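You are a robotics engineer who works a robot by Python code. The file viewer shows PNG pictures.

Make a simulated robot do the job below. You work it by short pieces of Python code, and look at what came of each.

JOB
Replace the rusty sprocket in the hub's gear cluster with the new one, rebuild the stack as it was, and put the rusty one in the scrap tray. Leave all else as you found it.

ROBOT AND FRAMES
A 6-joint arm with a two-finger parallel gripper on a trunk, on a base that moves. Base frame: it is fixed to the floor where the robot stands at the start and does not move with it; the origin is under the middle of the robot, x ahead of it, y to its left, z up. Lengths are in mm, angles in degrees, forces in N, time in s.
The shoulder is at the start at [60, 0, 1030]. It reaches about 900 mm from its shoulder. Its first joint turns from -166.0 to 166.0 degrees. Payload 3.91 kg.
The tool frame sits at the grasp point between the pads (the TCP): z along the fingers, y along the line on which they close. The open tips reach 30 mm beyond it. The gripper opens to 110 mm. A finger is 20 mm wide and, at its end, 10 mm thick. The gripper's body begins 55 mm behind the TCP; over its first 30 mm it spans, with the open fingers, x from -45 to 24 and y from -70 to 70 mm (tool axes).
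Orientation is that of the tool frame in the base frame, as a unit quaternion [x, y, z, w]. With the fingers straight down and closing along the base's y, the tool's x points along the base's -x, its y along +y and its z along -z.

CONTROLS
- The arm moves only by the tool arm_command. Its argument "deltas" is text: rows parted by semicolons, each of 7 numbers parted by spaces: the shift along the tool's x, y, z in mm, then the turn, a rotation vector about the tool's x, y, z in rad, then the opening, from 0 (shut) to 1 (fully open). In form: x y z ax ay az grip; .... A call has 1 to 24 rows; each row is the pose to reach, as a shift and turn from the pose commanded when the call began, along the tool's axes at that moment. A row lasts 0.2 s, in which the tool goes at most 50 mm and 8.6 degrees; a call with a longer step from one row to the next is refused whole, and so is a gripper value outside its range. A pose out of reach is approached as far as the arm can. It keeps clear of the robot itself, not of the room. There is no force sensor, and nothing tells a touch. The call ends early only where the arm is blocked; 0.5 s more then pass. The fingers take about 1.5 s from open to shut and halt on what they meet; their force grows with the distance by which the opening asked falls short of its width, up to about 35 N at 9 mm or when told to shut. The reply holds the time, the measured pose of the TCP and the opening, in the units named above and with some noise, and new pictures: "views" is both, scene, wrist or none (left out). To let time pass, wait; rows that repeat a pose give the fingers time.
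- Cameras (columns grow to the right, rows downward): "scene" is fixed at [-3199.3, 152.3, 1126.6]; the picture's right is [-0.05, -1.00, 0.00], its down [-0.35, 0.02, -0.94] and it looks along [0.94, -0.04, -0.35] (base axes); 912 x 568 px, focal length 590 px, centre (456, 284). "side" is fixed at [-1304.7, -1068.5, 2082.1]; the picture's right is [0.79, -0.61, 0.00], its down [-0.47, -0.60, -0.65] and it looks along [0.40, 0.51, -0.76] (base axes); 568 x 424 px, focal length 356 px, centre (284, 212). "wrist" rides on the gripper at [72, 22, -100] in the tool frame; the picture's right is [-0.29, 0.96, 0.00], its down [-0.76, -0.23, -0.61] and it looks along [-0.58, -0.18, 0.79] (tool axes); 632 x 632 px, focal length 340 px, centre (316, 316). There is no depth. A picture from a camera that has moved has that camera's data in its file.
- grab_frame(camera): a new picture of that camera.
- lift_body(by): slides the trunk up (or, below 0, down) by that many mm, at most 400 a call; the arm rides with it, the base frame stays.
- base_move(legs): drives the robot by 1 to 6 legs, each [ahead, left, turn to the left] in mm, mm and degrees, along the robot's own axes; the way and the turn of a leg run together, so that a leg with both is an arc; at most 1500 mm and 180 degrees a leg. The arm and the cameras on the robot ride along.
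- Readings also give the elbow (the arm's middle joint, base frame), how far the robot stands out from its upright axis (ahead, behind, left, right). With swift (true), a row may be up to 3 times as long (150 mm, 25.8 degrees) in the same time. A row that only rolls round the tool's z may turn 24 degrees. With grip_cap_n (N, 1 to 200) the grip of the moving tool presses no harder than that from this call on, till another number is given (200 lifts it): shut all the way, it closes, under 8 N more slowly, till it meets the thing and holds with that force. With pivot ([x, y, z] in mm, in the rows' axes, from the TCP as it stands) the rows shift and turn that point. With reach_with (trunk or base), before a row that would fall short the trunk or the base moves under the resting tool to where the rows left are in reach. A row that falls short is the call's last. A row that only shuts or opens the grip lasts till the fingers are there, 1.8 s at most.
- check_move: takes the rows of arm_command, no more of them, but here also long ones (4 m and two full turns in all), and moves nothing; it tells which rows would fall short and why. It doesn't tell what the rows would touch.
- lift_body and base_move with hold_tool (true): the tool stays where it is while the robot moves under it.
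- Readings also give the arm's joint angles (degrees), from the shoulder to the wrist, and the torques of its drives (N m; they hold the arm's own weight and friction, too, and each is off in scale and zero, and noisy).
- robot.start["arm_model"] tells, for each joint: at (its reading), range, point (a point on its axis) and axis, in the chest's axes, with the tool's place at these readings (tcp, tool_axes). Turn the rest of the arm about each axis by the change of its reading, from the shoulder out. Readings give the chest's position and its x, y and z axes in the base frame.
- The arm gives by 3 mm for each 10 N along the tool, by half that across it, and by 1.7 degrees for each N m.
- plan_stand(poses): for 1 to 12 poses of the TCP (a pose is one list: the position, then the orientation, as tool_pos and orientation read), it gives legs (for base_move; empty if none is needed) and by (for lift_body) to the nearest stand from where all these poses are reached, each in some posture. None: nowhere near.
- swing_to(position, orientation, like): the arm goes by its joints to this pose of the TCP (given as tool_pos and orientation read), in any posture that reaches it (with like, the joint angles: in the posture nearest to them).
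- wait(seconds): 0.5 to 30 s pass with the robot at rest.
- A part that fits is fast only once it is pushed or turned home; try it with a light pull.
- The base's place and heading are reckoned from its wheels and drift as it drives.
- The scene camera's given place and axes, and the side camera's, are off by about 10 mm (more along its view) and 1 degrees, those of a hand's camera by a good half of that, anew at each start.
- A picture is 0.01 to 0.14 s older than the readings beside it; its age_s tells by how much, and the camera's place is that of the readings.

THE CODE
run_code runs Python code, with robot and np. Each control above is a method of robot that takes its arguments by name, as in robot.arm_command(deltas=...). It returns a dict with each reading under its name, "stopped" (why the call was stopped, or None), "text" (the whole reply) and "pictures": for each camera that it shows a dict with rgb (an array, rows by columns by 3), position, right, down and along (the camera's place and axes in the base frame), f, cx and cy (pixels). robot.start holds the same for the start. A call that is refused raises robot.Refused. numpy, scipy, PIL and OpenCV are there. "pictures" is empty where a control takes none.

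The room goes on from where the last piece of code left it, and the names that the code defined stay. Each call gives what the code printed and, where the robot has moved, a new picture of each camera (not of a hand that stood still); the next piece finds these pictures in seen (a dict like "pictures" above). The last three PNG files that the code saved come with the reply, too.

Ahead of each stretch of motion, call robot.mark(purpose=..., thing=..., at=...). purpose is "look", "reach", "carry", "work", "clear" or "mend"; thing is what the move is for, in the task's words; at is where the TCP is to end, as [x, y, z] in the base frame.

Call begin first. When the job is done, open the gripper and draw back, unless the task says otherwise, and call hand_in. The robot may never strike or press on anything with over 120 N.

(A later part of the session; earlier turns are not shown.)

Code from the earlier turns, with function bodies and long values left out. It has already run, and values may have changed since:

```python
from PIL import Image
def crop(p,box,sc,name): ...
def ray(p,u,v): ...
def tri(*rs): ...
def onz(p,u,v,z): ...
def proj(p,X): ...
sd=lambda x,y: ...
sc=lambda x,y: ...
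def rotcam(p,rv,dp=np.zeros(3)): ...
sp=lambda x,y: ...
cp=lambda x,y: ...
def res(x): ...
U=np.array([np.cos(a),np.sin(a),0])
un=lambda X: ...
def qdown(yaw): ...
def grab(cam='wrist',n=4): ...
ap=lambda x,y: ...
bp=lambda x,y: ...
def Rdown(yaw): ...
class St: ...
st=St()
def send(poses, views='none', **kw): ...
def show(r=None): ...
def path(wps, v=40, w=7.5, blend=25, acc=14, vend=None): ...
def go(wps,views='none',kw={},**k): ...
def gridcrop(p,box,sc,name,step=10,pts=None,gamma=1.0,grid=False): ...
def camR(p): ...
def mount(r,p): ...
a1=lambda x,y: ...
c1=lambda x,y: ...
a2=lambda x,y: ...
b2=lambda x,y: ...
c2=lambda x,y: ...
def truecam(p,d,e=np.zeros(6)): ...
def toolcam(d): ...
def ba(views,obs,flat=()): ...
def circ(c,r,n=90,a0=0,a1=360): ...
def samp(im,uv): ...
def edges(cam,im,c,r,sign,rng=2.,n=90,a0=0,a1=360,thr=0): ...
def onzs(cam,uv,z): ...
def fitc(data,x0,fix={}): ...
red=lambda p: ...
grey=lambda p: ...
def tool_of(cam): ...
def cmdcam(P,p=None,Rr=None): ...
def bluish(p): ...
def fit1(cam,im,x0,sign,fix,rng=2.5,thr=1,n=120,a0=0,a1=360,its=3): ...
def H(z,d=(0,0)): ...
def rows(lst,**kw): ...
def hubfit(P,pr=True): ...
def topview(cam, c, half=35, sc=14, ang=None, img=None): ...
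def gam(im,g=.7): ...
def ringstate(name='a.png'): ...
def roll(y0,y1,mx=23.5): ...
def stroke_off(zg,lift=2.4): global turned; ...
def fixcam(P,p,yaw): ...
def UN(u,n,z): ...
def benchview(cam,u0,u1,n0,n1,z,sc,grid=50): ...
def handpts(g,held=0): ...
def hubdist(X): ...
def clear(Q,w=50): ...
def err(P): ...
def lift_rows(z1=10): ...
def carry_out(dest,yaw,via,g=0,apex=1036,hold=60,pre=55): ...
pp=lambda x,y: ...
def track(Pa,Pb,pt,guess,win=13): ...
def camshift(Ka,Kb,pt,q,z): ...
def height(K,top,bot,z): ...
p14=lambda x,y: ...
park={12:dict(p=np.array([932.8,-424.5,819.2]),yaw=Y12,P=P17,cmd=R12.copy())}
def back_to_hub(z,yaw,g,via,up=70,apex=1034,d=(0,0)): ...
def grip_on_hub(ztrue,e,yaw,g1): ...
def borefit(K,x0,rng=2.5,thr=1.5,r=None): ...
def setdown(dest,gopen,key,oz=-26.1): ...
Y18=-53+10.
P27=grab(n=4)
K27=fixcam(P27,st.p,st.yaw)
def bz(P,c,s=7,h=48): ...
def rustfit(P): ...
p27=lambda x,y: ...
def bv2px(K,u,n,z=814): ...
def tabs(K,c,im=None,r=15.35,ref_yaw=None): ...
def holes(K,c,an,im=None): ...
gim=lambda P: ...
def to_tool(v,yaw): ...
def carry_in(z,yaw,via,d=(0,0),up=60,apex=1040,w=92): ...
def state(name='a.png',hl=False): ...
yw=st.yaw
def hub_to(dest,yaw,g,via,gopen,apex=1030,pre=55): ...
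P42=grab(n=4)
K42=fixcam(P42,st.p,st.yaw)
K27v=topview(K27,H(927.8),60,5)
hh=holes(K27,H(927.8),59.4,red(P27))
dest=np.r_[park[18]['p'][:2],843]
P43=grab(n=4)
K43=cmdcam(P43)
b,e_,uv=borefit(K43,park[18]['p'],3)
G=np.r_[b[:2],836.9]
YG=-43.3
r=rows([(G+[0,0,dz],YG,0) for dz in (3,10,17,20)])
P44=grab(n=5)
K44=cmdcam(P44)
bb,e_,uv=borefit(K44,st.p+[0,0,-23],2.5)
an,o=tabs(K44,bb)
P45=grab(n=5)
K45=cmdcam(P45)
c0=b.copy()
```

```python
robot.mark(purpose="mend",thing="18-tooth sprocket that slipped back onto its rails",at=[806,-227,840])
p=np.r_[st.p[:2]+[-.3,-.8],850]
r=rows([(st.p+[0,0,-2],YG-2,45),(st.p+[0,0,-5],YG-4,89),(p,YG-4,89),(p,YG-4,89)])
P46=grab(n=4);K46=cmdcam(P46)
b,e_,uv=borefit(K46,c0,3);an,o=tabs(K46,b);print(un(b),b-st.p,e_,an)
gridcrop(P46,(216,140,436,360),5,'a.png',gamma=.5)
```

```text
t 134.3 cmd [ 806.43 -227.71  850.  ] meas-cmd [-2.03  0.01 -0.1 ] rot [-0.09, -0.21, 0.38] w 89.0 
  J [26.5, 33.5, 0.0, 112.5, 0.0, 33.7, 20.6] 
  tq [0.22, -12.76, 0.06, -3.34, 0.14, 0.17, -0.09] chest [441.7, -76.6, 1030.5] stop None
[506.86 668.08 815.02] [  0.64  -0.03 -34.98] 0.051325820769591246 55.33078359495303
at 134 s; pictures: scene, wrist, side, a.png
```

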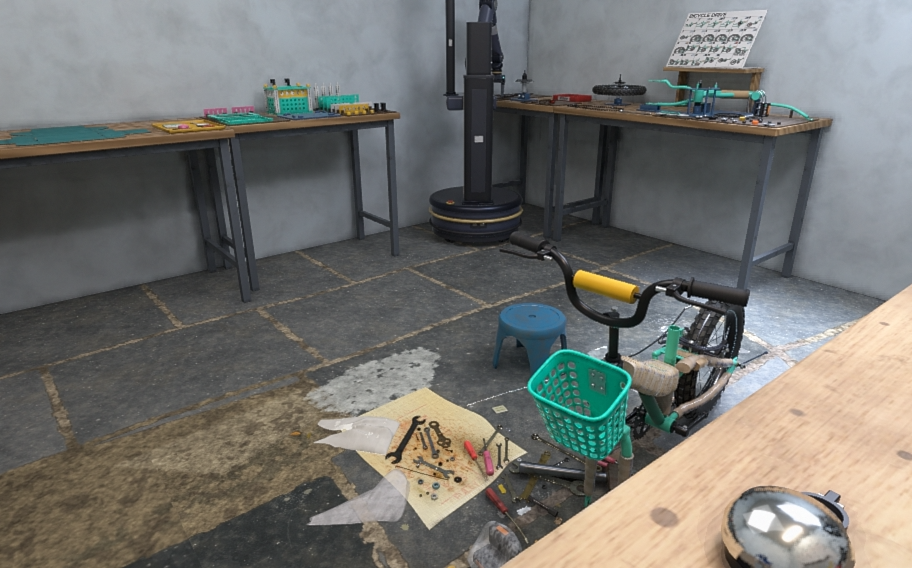

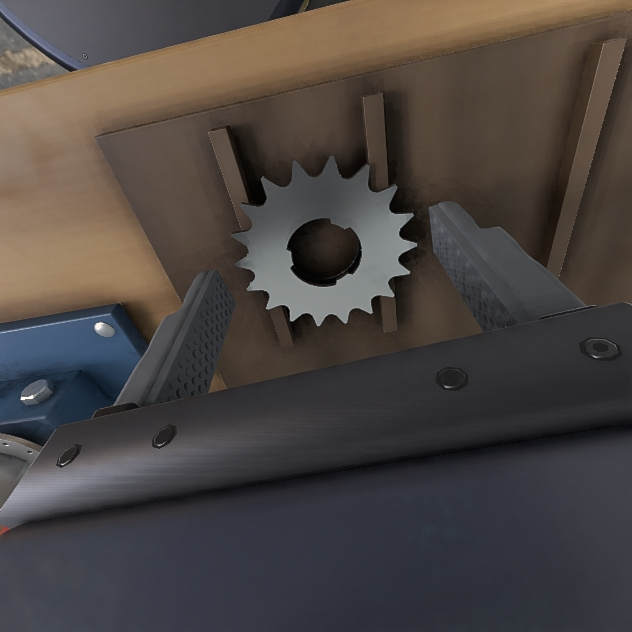

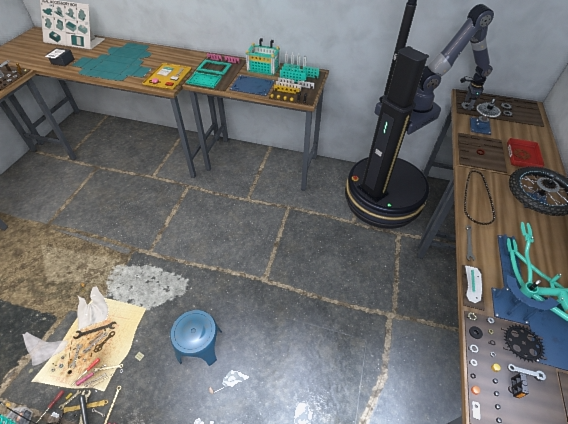

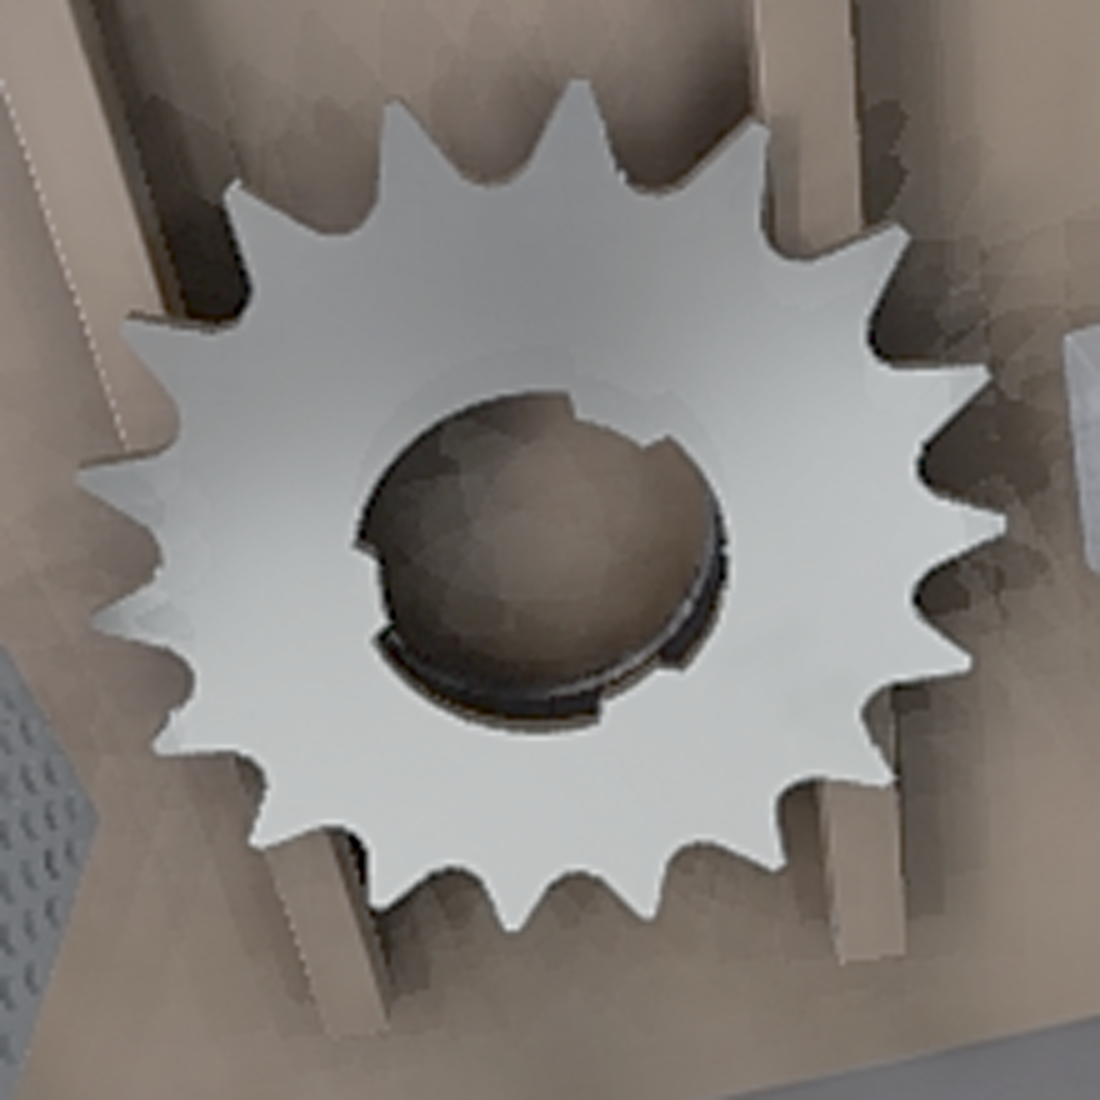

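```python
YG=-47.6;G=np.r_[b[:2],841.0]
robot.mark(purpose="reach",thing="18-tooth sprocket",at=list(G))
r=rows([(np.r_[G[:2],846],YG,88),(G+[0,0,1.2],YG,87),(G,YG,86),(G,YG,0)])
P47=grab(n=2);K47=cmdcam(P47)
bb,e_,uv=borefit(K47,st.p+[0,0,-26],2.5);an,o=tabs(K47,bb);print('in hand',bb-st.p,e_,an)
assert 74<r['width']<79
robot.mark(purpose="carry",thing="18-tooth sprocket",at=list(G+[0,0,14]))
r=rows([(G+[0,0,dz],YG,0) for dz in (3,9,13,14)])
P48=grab(n=3);K48=cmdcam(P48)
gridcrop(P47,(216,150,436,370),4,'a.png',gamma=.45)
gridcrop(P48,(216,150,436,370),5,'b.png',gamma=.45)
bb,e_,uv=borefit(K48,st.p+[0,0,-26],2.5);an,o=tabs(K48,bb);print('in hand',bb-st.p,e_,an)
```

```text
t 135.9 cmd [ 807.07 -227.73  841.  ] meas-cmd [-0.47 -0.67  0.3 ] rot [-0.05, -0.1, 0.31] w 76.5 
  J [26.6, 35.1, 0.0, 112.4, 0.2, 32.3, 20.7] 
  tq [0.43, -13.05, 0.13, -2.61, 0.18, 0.33, -0.15] chest [441.7, -76.6, 1030.5] stop None
in hand [  0.05   0.06 -26.46] 0.05250682793561978 55.00946576287771
t 137.0 cmd [ 807.07 -227.73  855.  ] meas-cmd [-2.07  1.73  0.2 ] rot [-0.05, -0.1, 0.31] w 76.5 
  J [26.5, 32.8, 0.0, 112.2, 0.1, 35.0, 20.9] 
  tq [0.18, -12.89, 0.21, -3.39, 0.15, 0.18, -0.04] chest [441.7, -76.6, 1030.5] stop None
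in hand [  0.01   0.08 -26.39] 0.04880468630069679 54.866279581708106
at 137 s; pictures: scene, wrist, side, a.png, b.png
```

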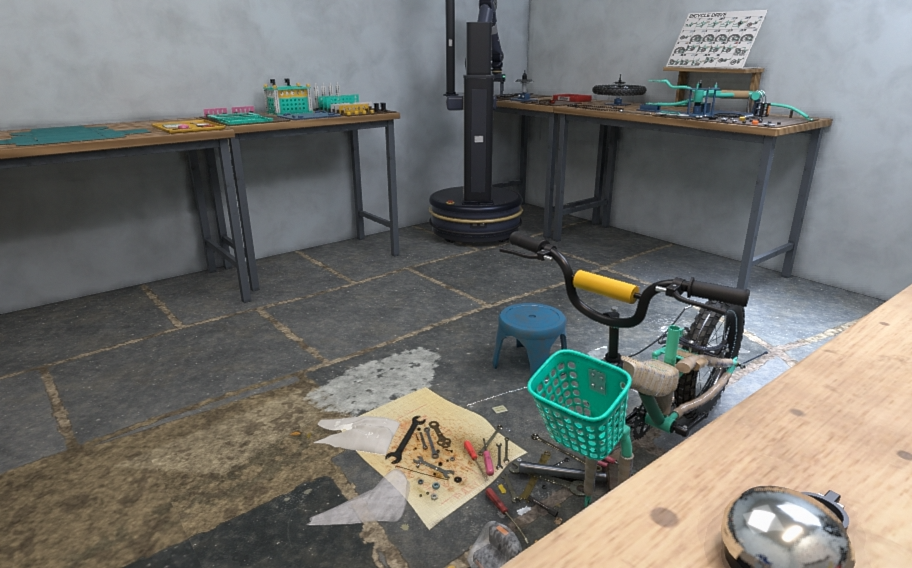

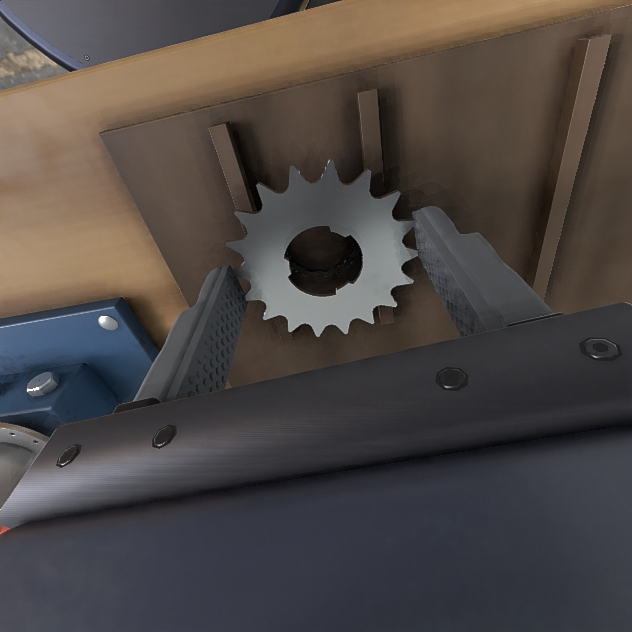

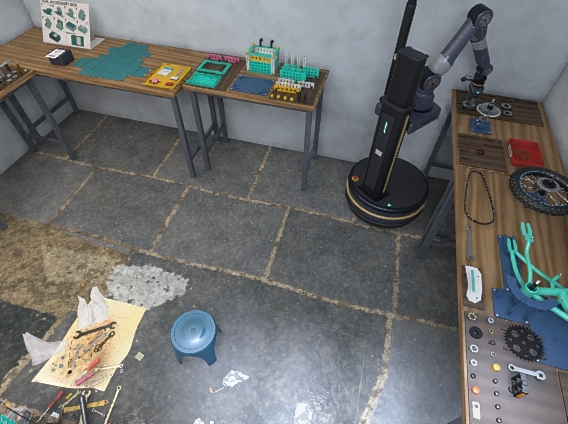

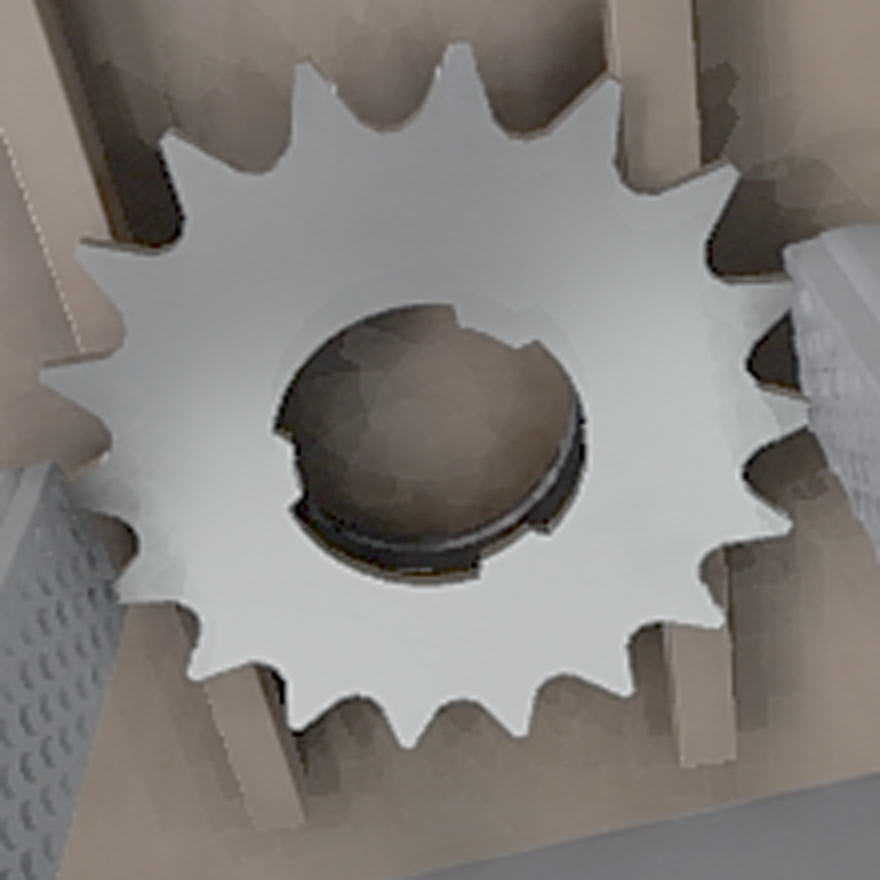

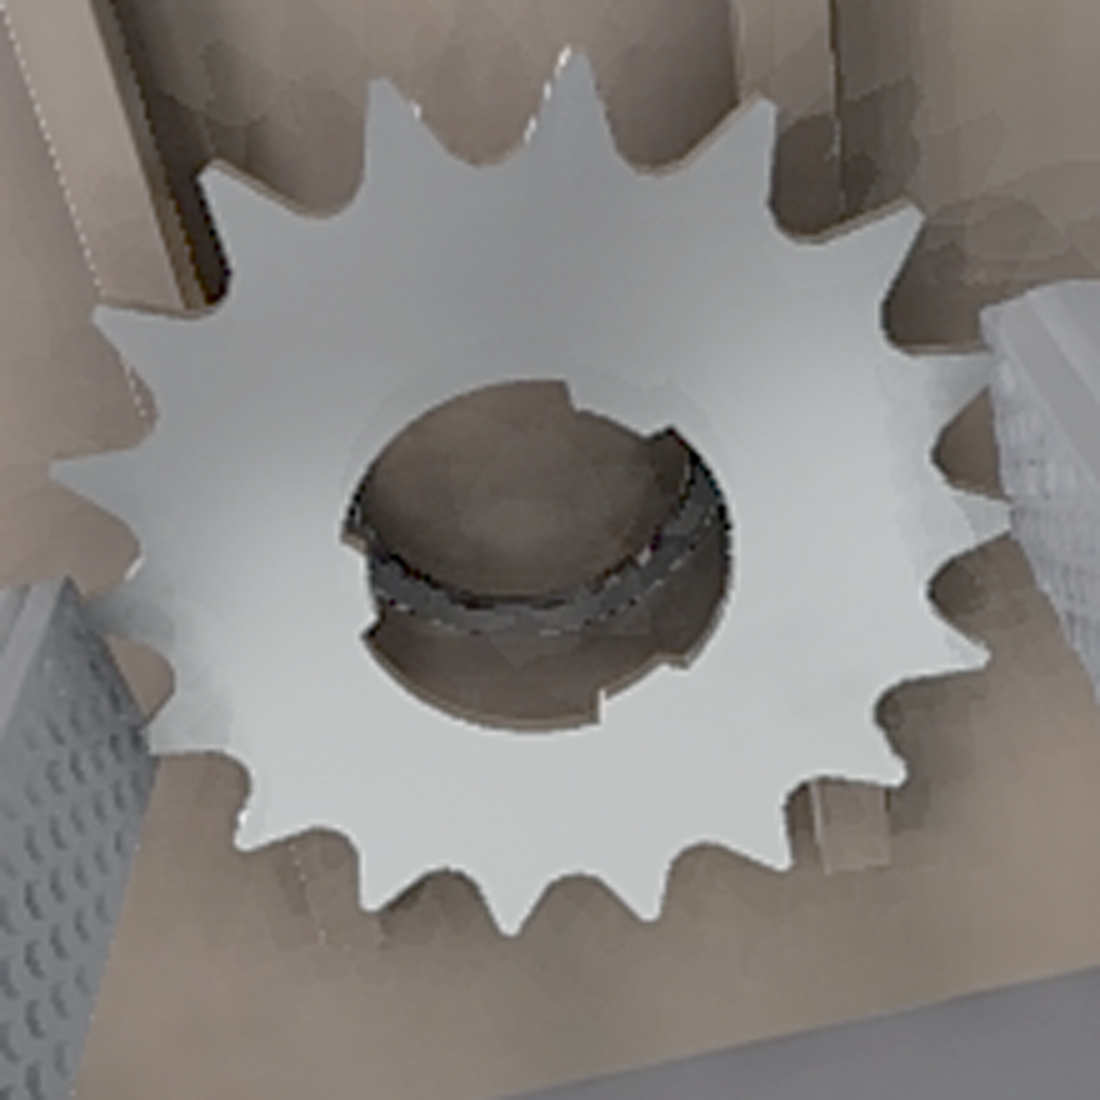

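```python
R21=UN(165,791,842)
robot.mark(purpose="mend",thing="18-tooth sprocket off its fallen spacer",at=list(R21))
p=st.p.copy()
wp=[(p+[0,0,75],YG,0),(UN(440,690,1036),YG,0),(UN(215,772,1036),YG,0),(R21+[0,0,85],YG,0),(R21,YG,0)]
k=dict(blend=[35,60,60,35],w=8.3,acc=12);Q=path(wp,**k);print(len(Q));print(np.c_[[un(q[:3]) for q in Q],clear(Q,78)])
```

```text
19
[[ 506.86  668.08  863.24   43.     76.    119.  ]
 [ 506.86  668.08  883.27   48.     76.    119.  ]
 [ 505.22  668.61  914.97   67.     74.    120.  ]
 [ 492.78  672.69  951.77   85.     61.    133.  ]
 [ 472.39  679.38  984.64   88.     54.    153.  ]
 [ 447.6   687.75 1013.67   96.     58.    178.  ]
 [ 414.87  699.26 1031.39  105.     42.    211.  ]
 [ 378.37  712.46 1036.    109.     24.    247.  ]
 [ 341.48  725.91 1036.    109.     28.    284.  ]
 [ 304.59  739.35 1036.    109.     28.    321.  ]
 [ 267.71  752.79 1035.77  109.     24.    358.  ]
 [ 231.94  765.89 1027.53  101.     38.    394.  ]
 [ 203.18  776.54 1003.63   84.     47.    423.  ]
 [ 184.66  783.53  969.86   70.     35.    441.  ]
 [ 170.47  788.92  933.72   61.     42.    455.  ]
 [ 165.08  790.97  895.     37.     48.    461.  ]
 [ 165.    791.    865.56   18.     48.    461.  ]
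 [ 165.    791.    847.89   18.     48.    461.  ]
 [ 165.    791.    842.     18.     49.    461.  ]]
at 137 s; pictures: none, as the robot has not moved
```

```python
r=go(wp,**k)
P49=grab(n=3);K49=cmdcam(P49)
bb,e_,uv=borefit(K49,st.p+[0,0,-26],2.5);an,o=tabs(K49,bb);print('in hand',bb-st.p,e_,an)
Image.fromarray(benchview(K49,90,240,710,860,812,6,grid=20)).save('a.png')
```

```text
t 141.2 cmd [ 608.33 -531.83  842.  ] meas-cmd [-0.43 -0.27 -1.2 ] rot [-0.05, -0.1, 0.31] w 76.5 
  J [77.0, 47.0, 0.0, 86.8, 0.2, 46.2, -29.6] 
  tq [0.31, -18.19, 0.05, -4.33, 0.12, 0.18, -0.05] chest [440.3, -77.3, 1030.2] stop None
in hand [  0.08   0.02 -26.42] 0.05868831408769282 54.98320081667191
at 141 s; pictures: scene, wrist, side, a.png
```

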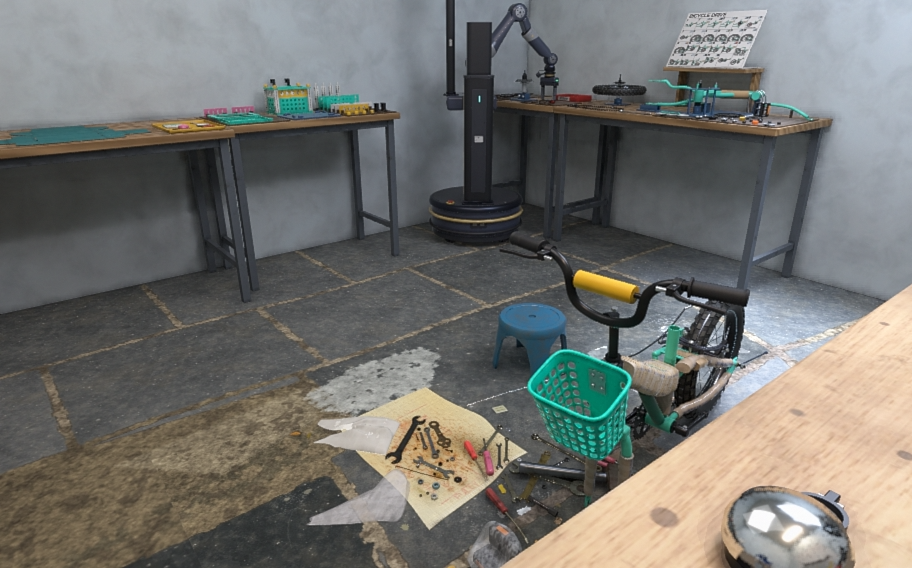

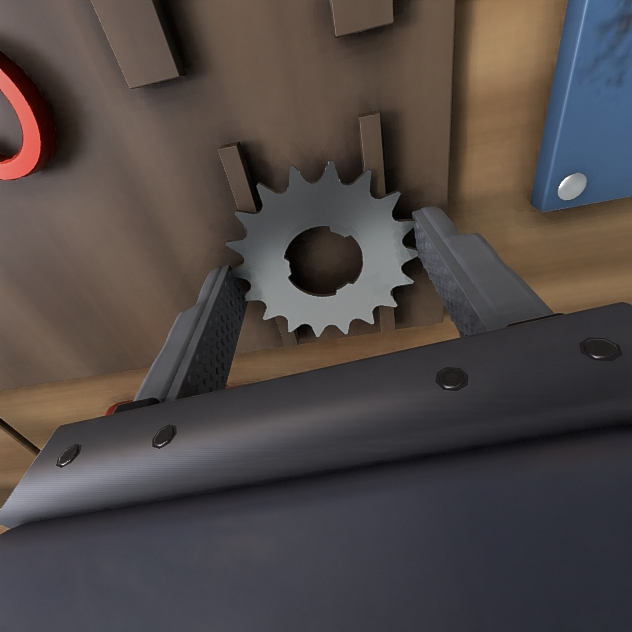

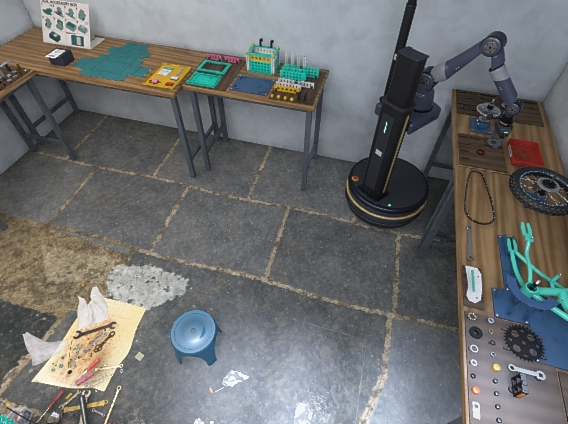

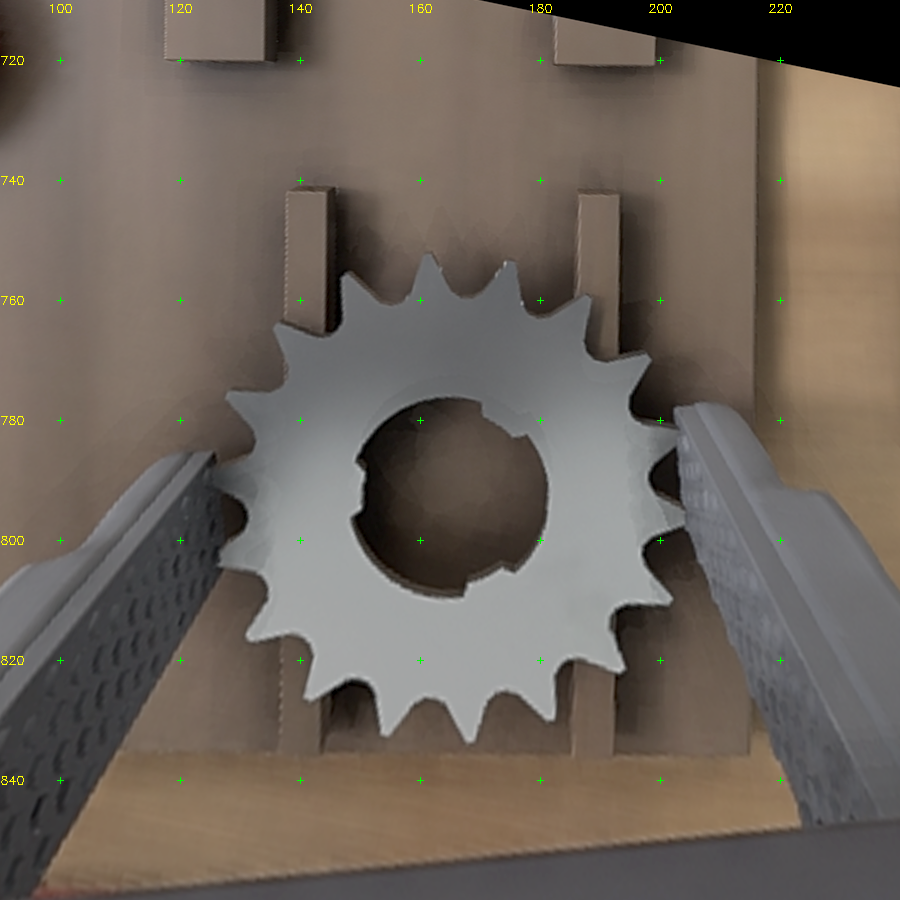

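```python
b=setdown(R21+[0,0,-2.1],87,'18b',oz=-26.4)
assert abs(b[2]-st.p[2]+26.4)<2.5
YSP=28.;SP=UN(506.3,667,850)
robot.mark(purpose="reach",thing="fallen spacer",at=list(SP))
p=st.p.copy()
wp=[(p+[0,0,85],YG,87),(UN(215,772,1036),YG+15,75),(UN(450,685,1036),YSP-15,56),(SP+[0,0,85],YSP,52),(SP,YSP,52)]
k=dict(blend=[35,60,60,35],w=8.3,acc=12);Q=path(wp,**k);cl=np.min(clear(Q,52),0);print(len(Q),cl);assert cl[0]>14 and cl[1]>14
r=go(wp,**k)
P50=grab(n=5);K50=cmdcam(P50)
gridcrop(P50,(236,160,416,340),6,'a.png',gamma=.5)
Image.fromarray(benchview(K50,456,556,617,717,809.3,10,grid=10)).save('b.png')
```

```text
t 142.1 cmd [ 608.33 -531.83  839.9 ] meas-cmd [-1.53  0.23 -0.2 ] rot [0.06, -0.15, 0.31] w 87.4 
  J [77.0, 47.2, 0.0, 86.7, 0.2, 46.1, -29.7] 
  tq [0.12, -17.67, 0.17, -4.3, 0.02, 0.13, 0.0] chest [440.3, -77.3, 1030.2] stop None
parked 18b [165.6  791.93 814.99] rel [  1.03  -0.38 -24.91] 0.04 135
20 [ 18  24 143]
t 146.4 cmd [ 805.98 -227.21  850.  ] meas-cmd [ 1.62 -0.09  0.1 ] rot [-0.19, -0.17, 0.02] w 53.3 
  J [26.3, 33.5, 0.0, 112.3, -0.3, 34.0, -54.0] 
  tq [-0.08, -13.44, 0.1, -3.03, 0.1, 0.14, -0.02] chest [441.1, -76.1, 1030.4] stop None
at 146 s; pictures: scene, wrist, side, c.png, a.png, b.png
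```

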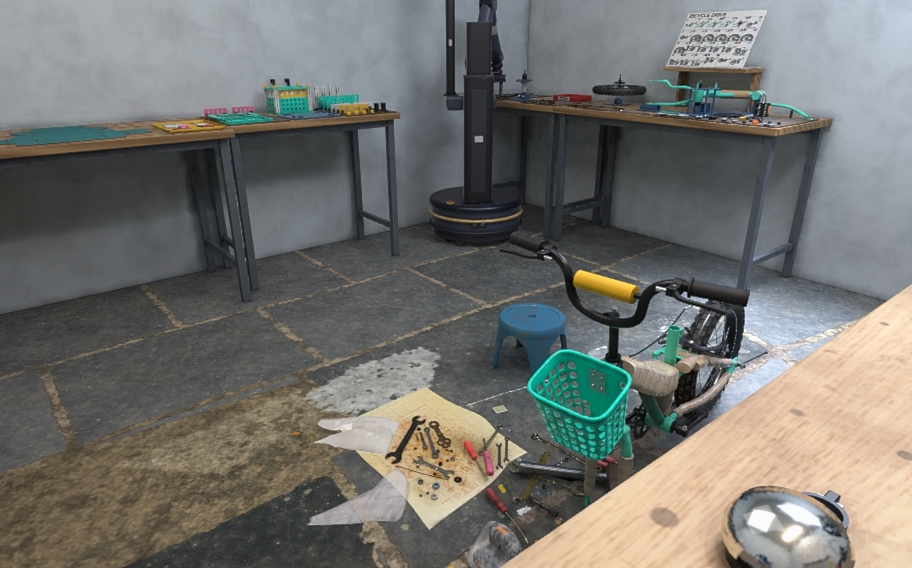

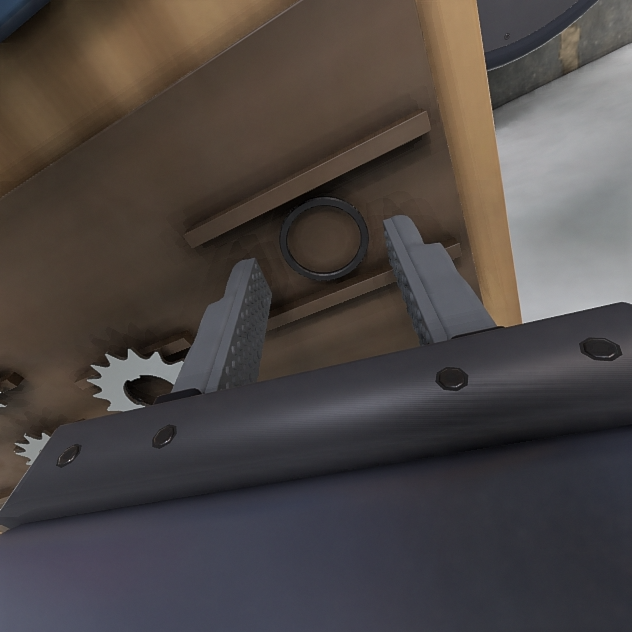

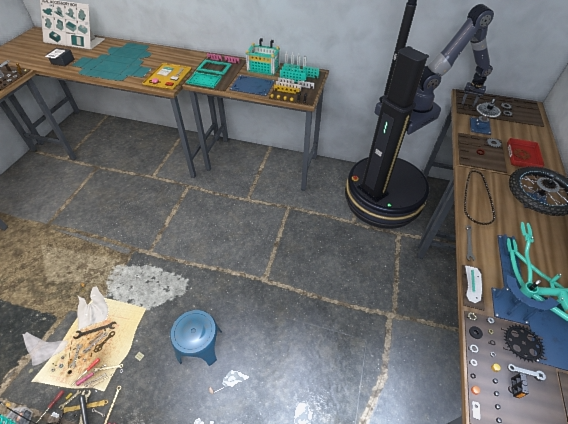

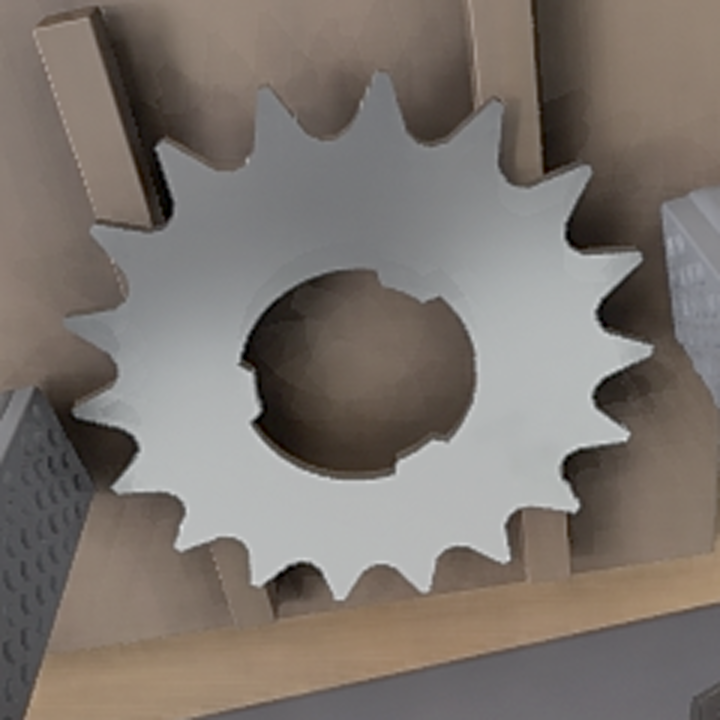

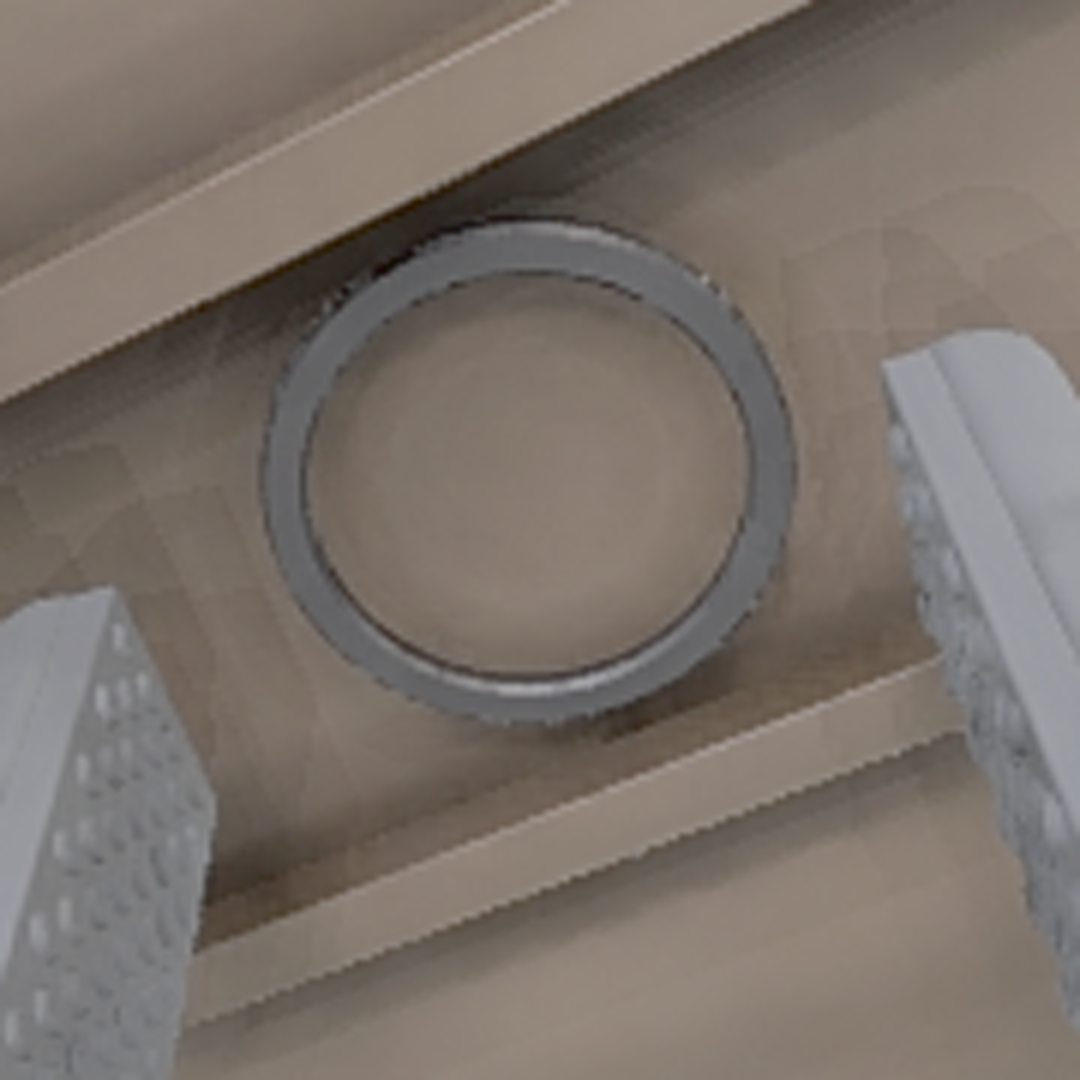

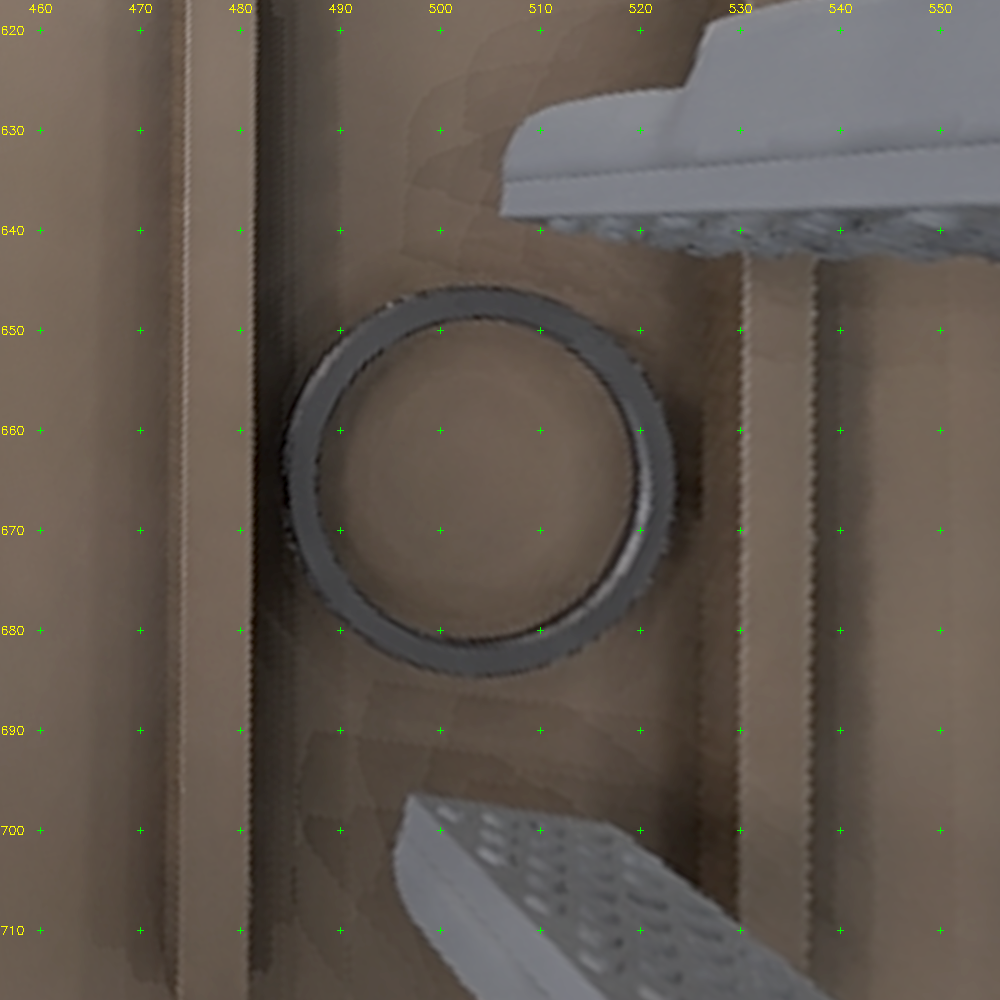

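```python
def spacerfit(K,c,rr=19.45):
    im=K['rgb'][...,0].astype(float)-K['rgb'][...,2]*1.0+.3*grey(K)
    f_,e_,uv=fit1(K,im,[*c,rr],1,{2:c[2]},2,.5,n=120);f2,e2,uv2=fit1(K,im,[*f_[:3],16.3],-1,{2:c[2]},1.5,.5,n=120)
    return f_,e_,uv,f2,e2,uv2
f_,e_,uv,f2,e2,uv2=spacerfit(K50,UN(504.3,665.2,808.3));print(f_,e_,f2,e2,un(f_[:3]))
G=np.r_[(f_[:2]+f2[:2])/2+.6*U[:2],836.0]
robot.mark(purpose="reach",thing="fallen spacer",at=list(G))
r=rows([(np.r_[G[:2],845],YSP,51),(G+[0,0,3],YSP,49),(G,YSP,47),(G,YSP,0)])
P51=grab(n=4);K51=cmdcam(P51)
f_,e_,uv,f2,e2,uv2=spacerfit(K51,st.p+[0,0,-28.6]);print(f_[:3]-st.p,f_[3],e_,f2[:3]-st.p,f2[3],e2)
gridcrop(P51,(236,170,416,350),6,'a.png',gamma=.5,pts=[((0,255,0),uv),((0,255,255),uv2)])
```

```text
[ 803.47 -226.98  808.3    19.87] 0.12567433701113018 [ 803.06 -227.09  808.3    15.87] 0.10476622806819691 [504.43 665.31 808.3 ]
t 148.0 cmd [ 803.74 -226.68  836.  ] meas-cmd [0.86 1.58 0.  ] rot [-0.06, 0.22, 0.02] w 38.4 
  J [26.2, 35.8, 0.0, 112.7, -0.3, 31.6, -53.9] 
  tq [0.32, -12.73, 0.27, -2.95, 0.13, 0.17, -0.07] chest [441.0, -76.0, 1030.4] stop None
[ -0.76  -0.23 -28.6 ] 19.933797466699623 0.27806140735662055 [ -1.15  -0.29 -28.6 ] 15.96887696109698 0.08137234805112126
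at 148 s; pictures: scene, wrist, side, a.png
```

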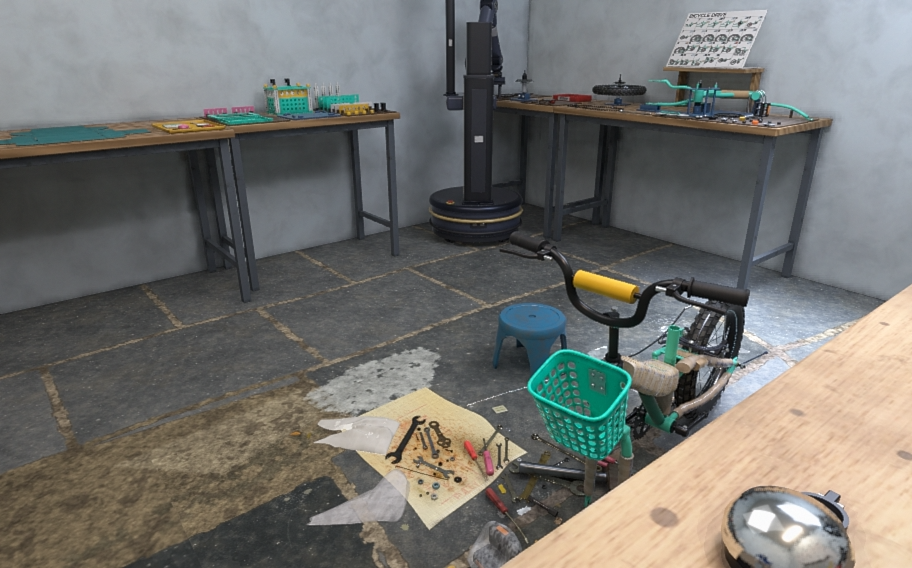

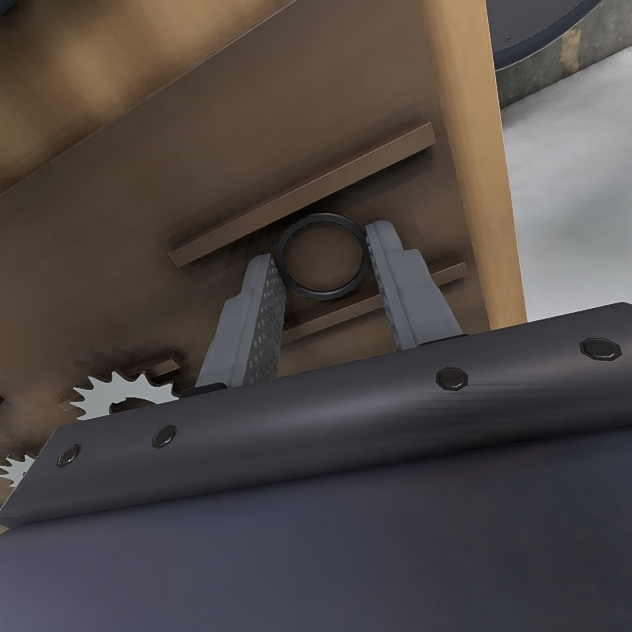

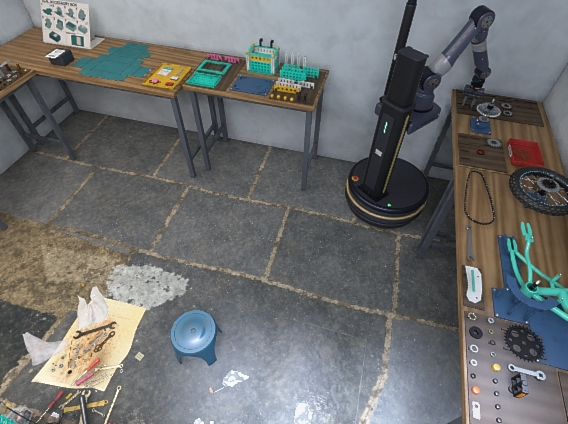

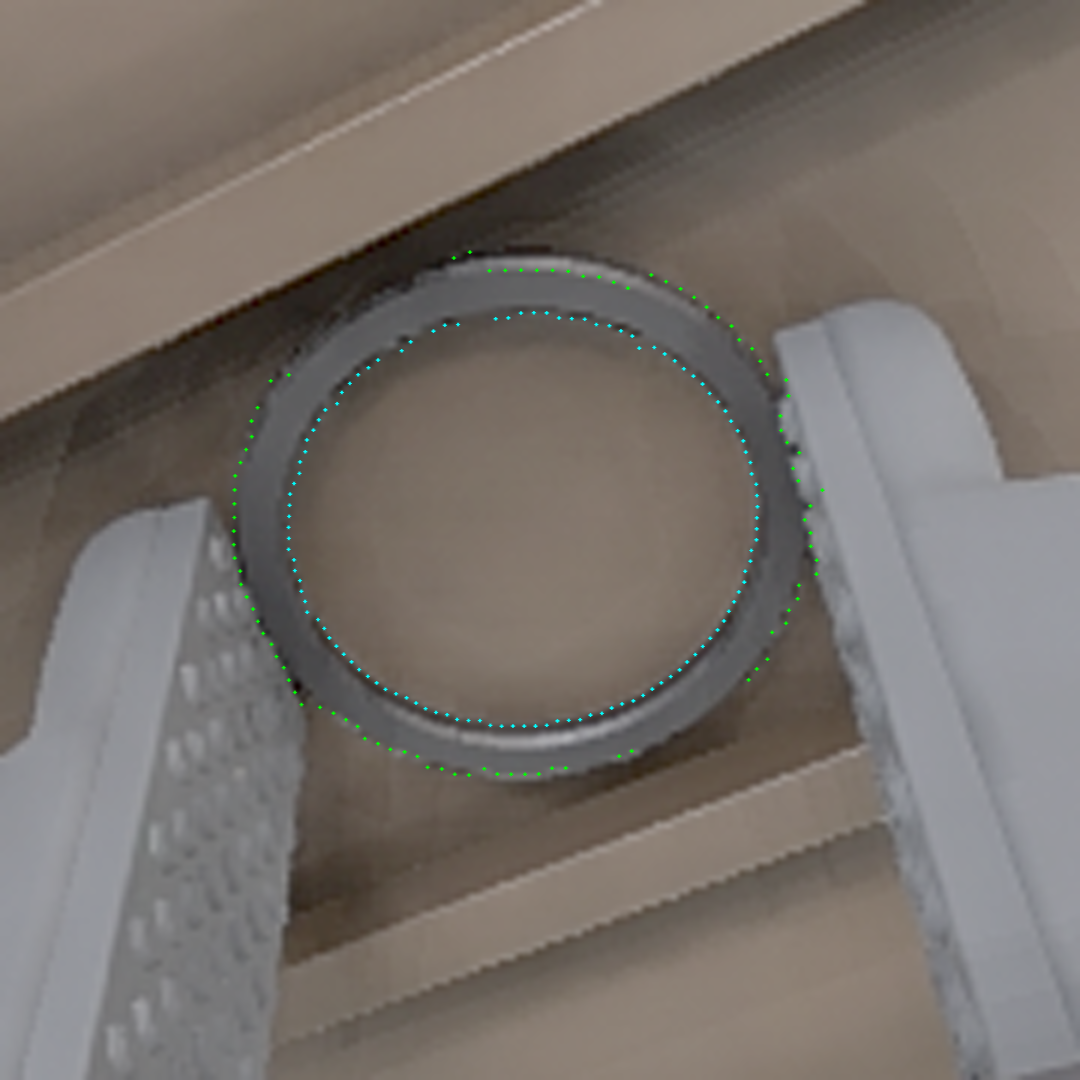

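```python
hold=dict(o=to_tool(np.array([-1.0,-.27,-27.2]),st.yaw),an=0)   # top face
YI=-15.;E0=np.array([1.0,-.5])
d=E0-Rdown(YI).apply(hold['o'])[:2]
robot.mark(purpose="carry",thing="spacer onto the new sprocket",at=list(H(958,d)))
r=carry_in(981,YI,UN(455,685,1020),d=d,up=80,w=40)
P52,e52,d52,z52=state()
K=cmdcam(P52);c=st.p+st.R.apply(hold['o'])
gridcrop(P52,(246,180,406,340),7,'b.png',gamma=.5,pts=[((0,255,0),proj(K,circ(c,19.3,60)))])
```

```text
15 clear [ 44  16 145]
[[  27.26   40.4  1033.1 ]
 [   9.63   11.62 1037.9 ]
 [   1.92   -0.98 1019.35]
 [   1.92   -0.98  998.04]
 [   1.92   -0.98  985.26]
 [   1.92   -0.98  981.  ]]
t 151.5 cmd [ 702.42 -392.48  981.  ] meas-cmd [ 0.58 -0.52 -0.5 ] rot [0.01, 0.11, 0.3] w 38.4 
  J [57.5, 20.6, 0.0, 99.8, -0.2, 59.6, -42.7] 
  tq [0.15, -11.05, 0.1, -5.81, 0.09, 0.27, -0.04] chest [440.7, -76.3, 1030.4] stop None
disc [ 701.43 -391.52  914.41   63.19] 0.07 101
part minus hub [ 0.07 -0.48] top z 954.69 e [ 0.93 -0.02 -0.89]
at 151 s; pictures: scene, wrist, side, a.png, b.png
```

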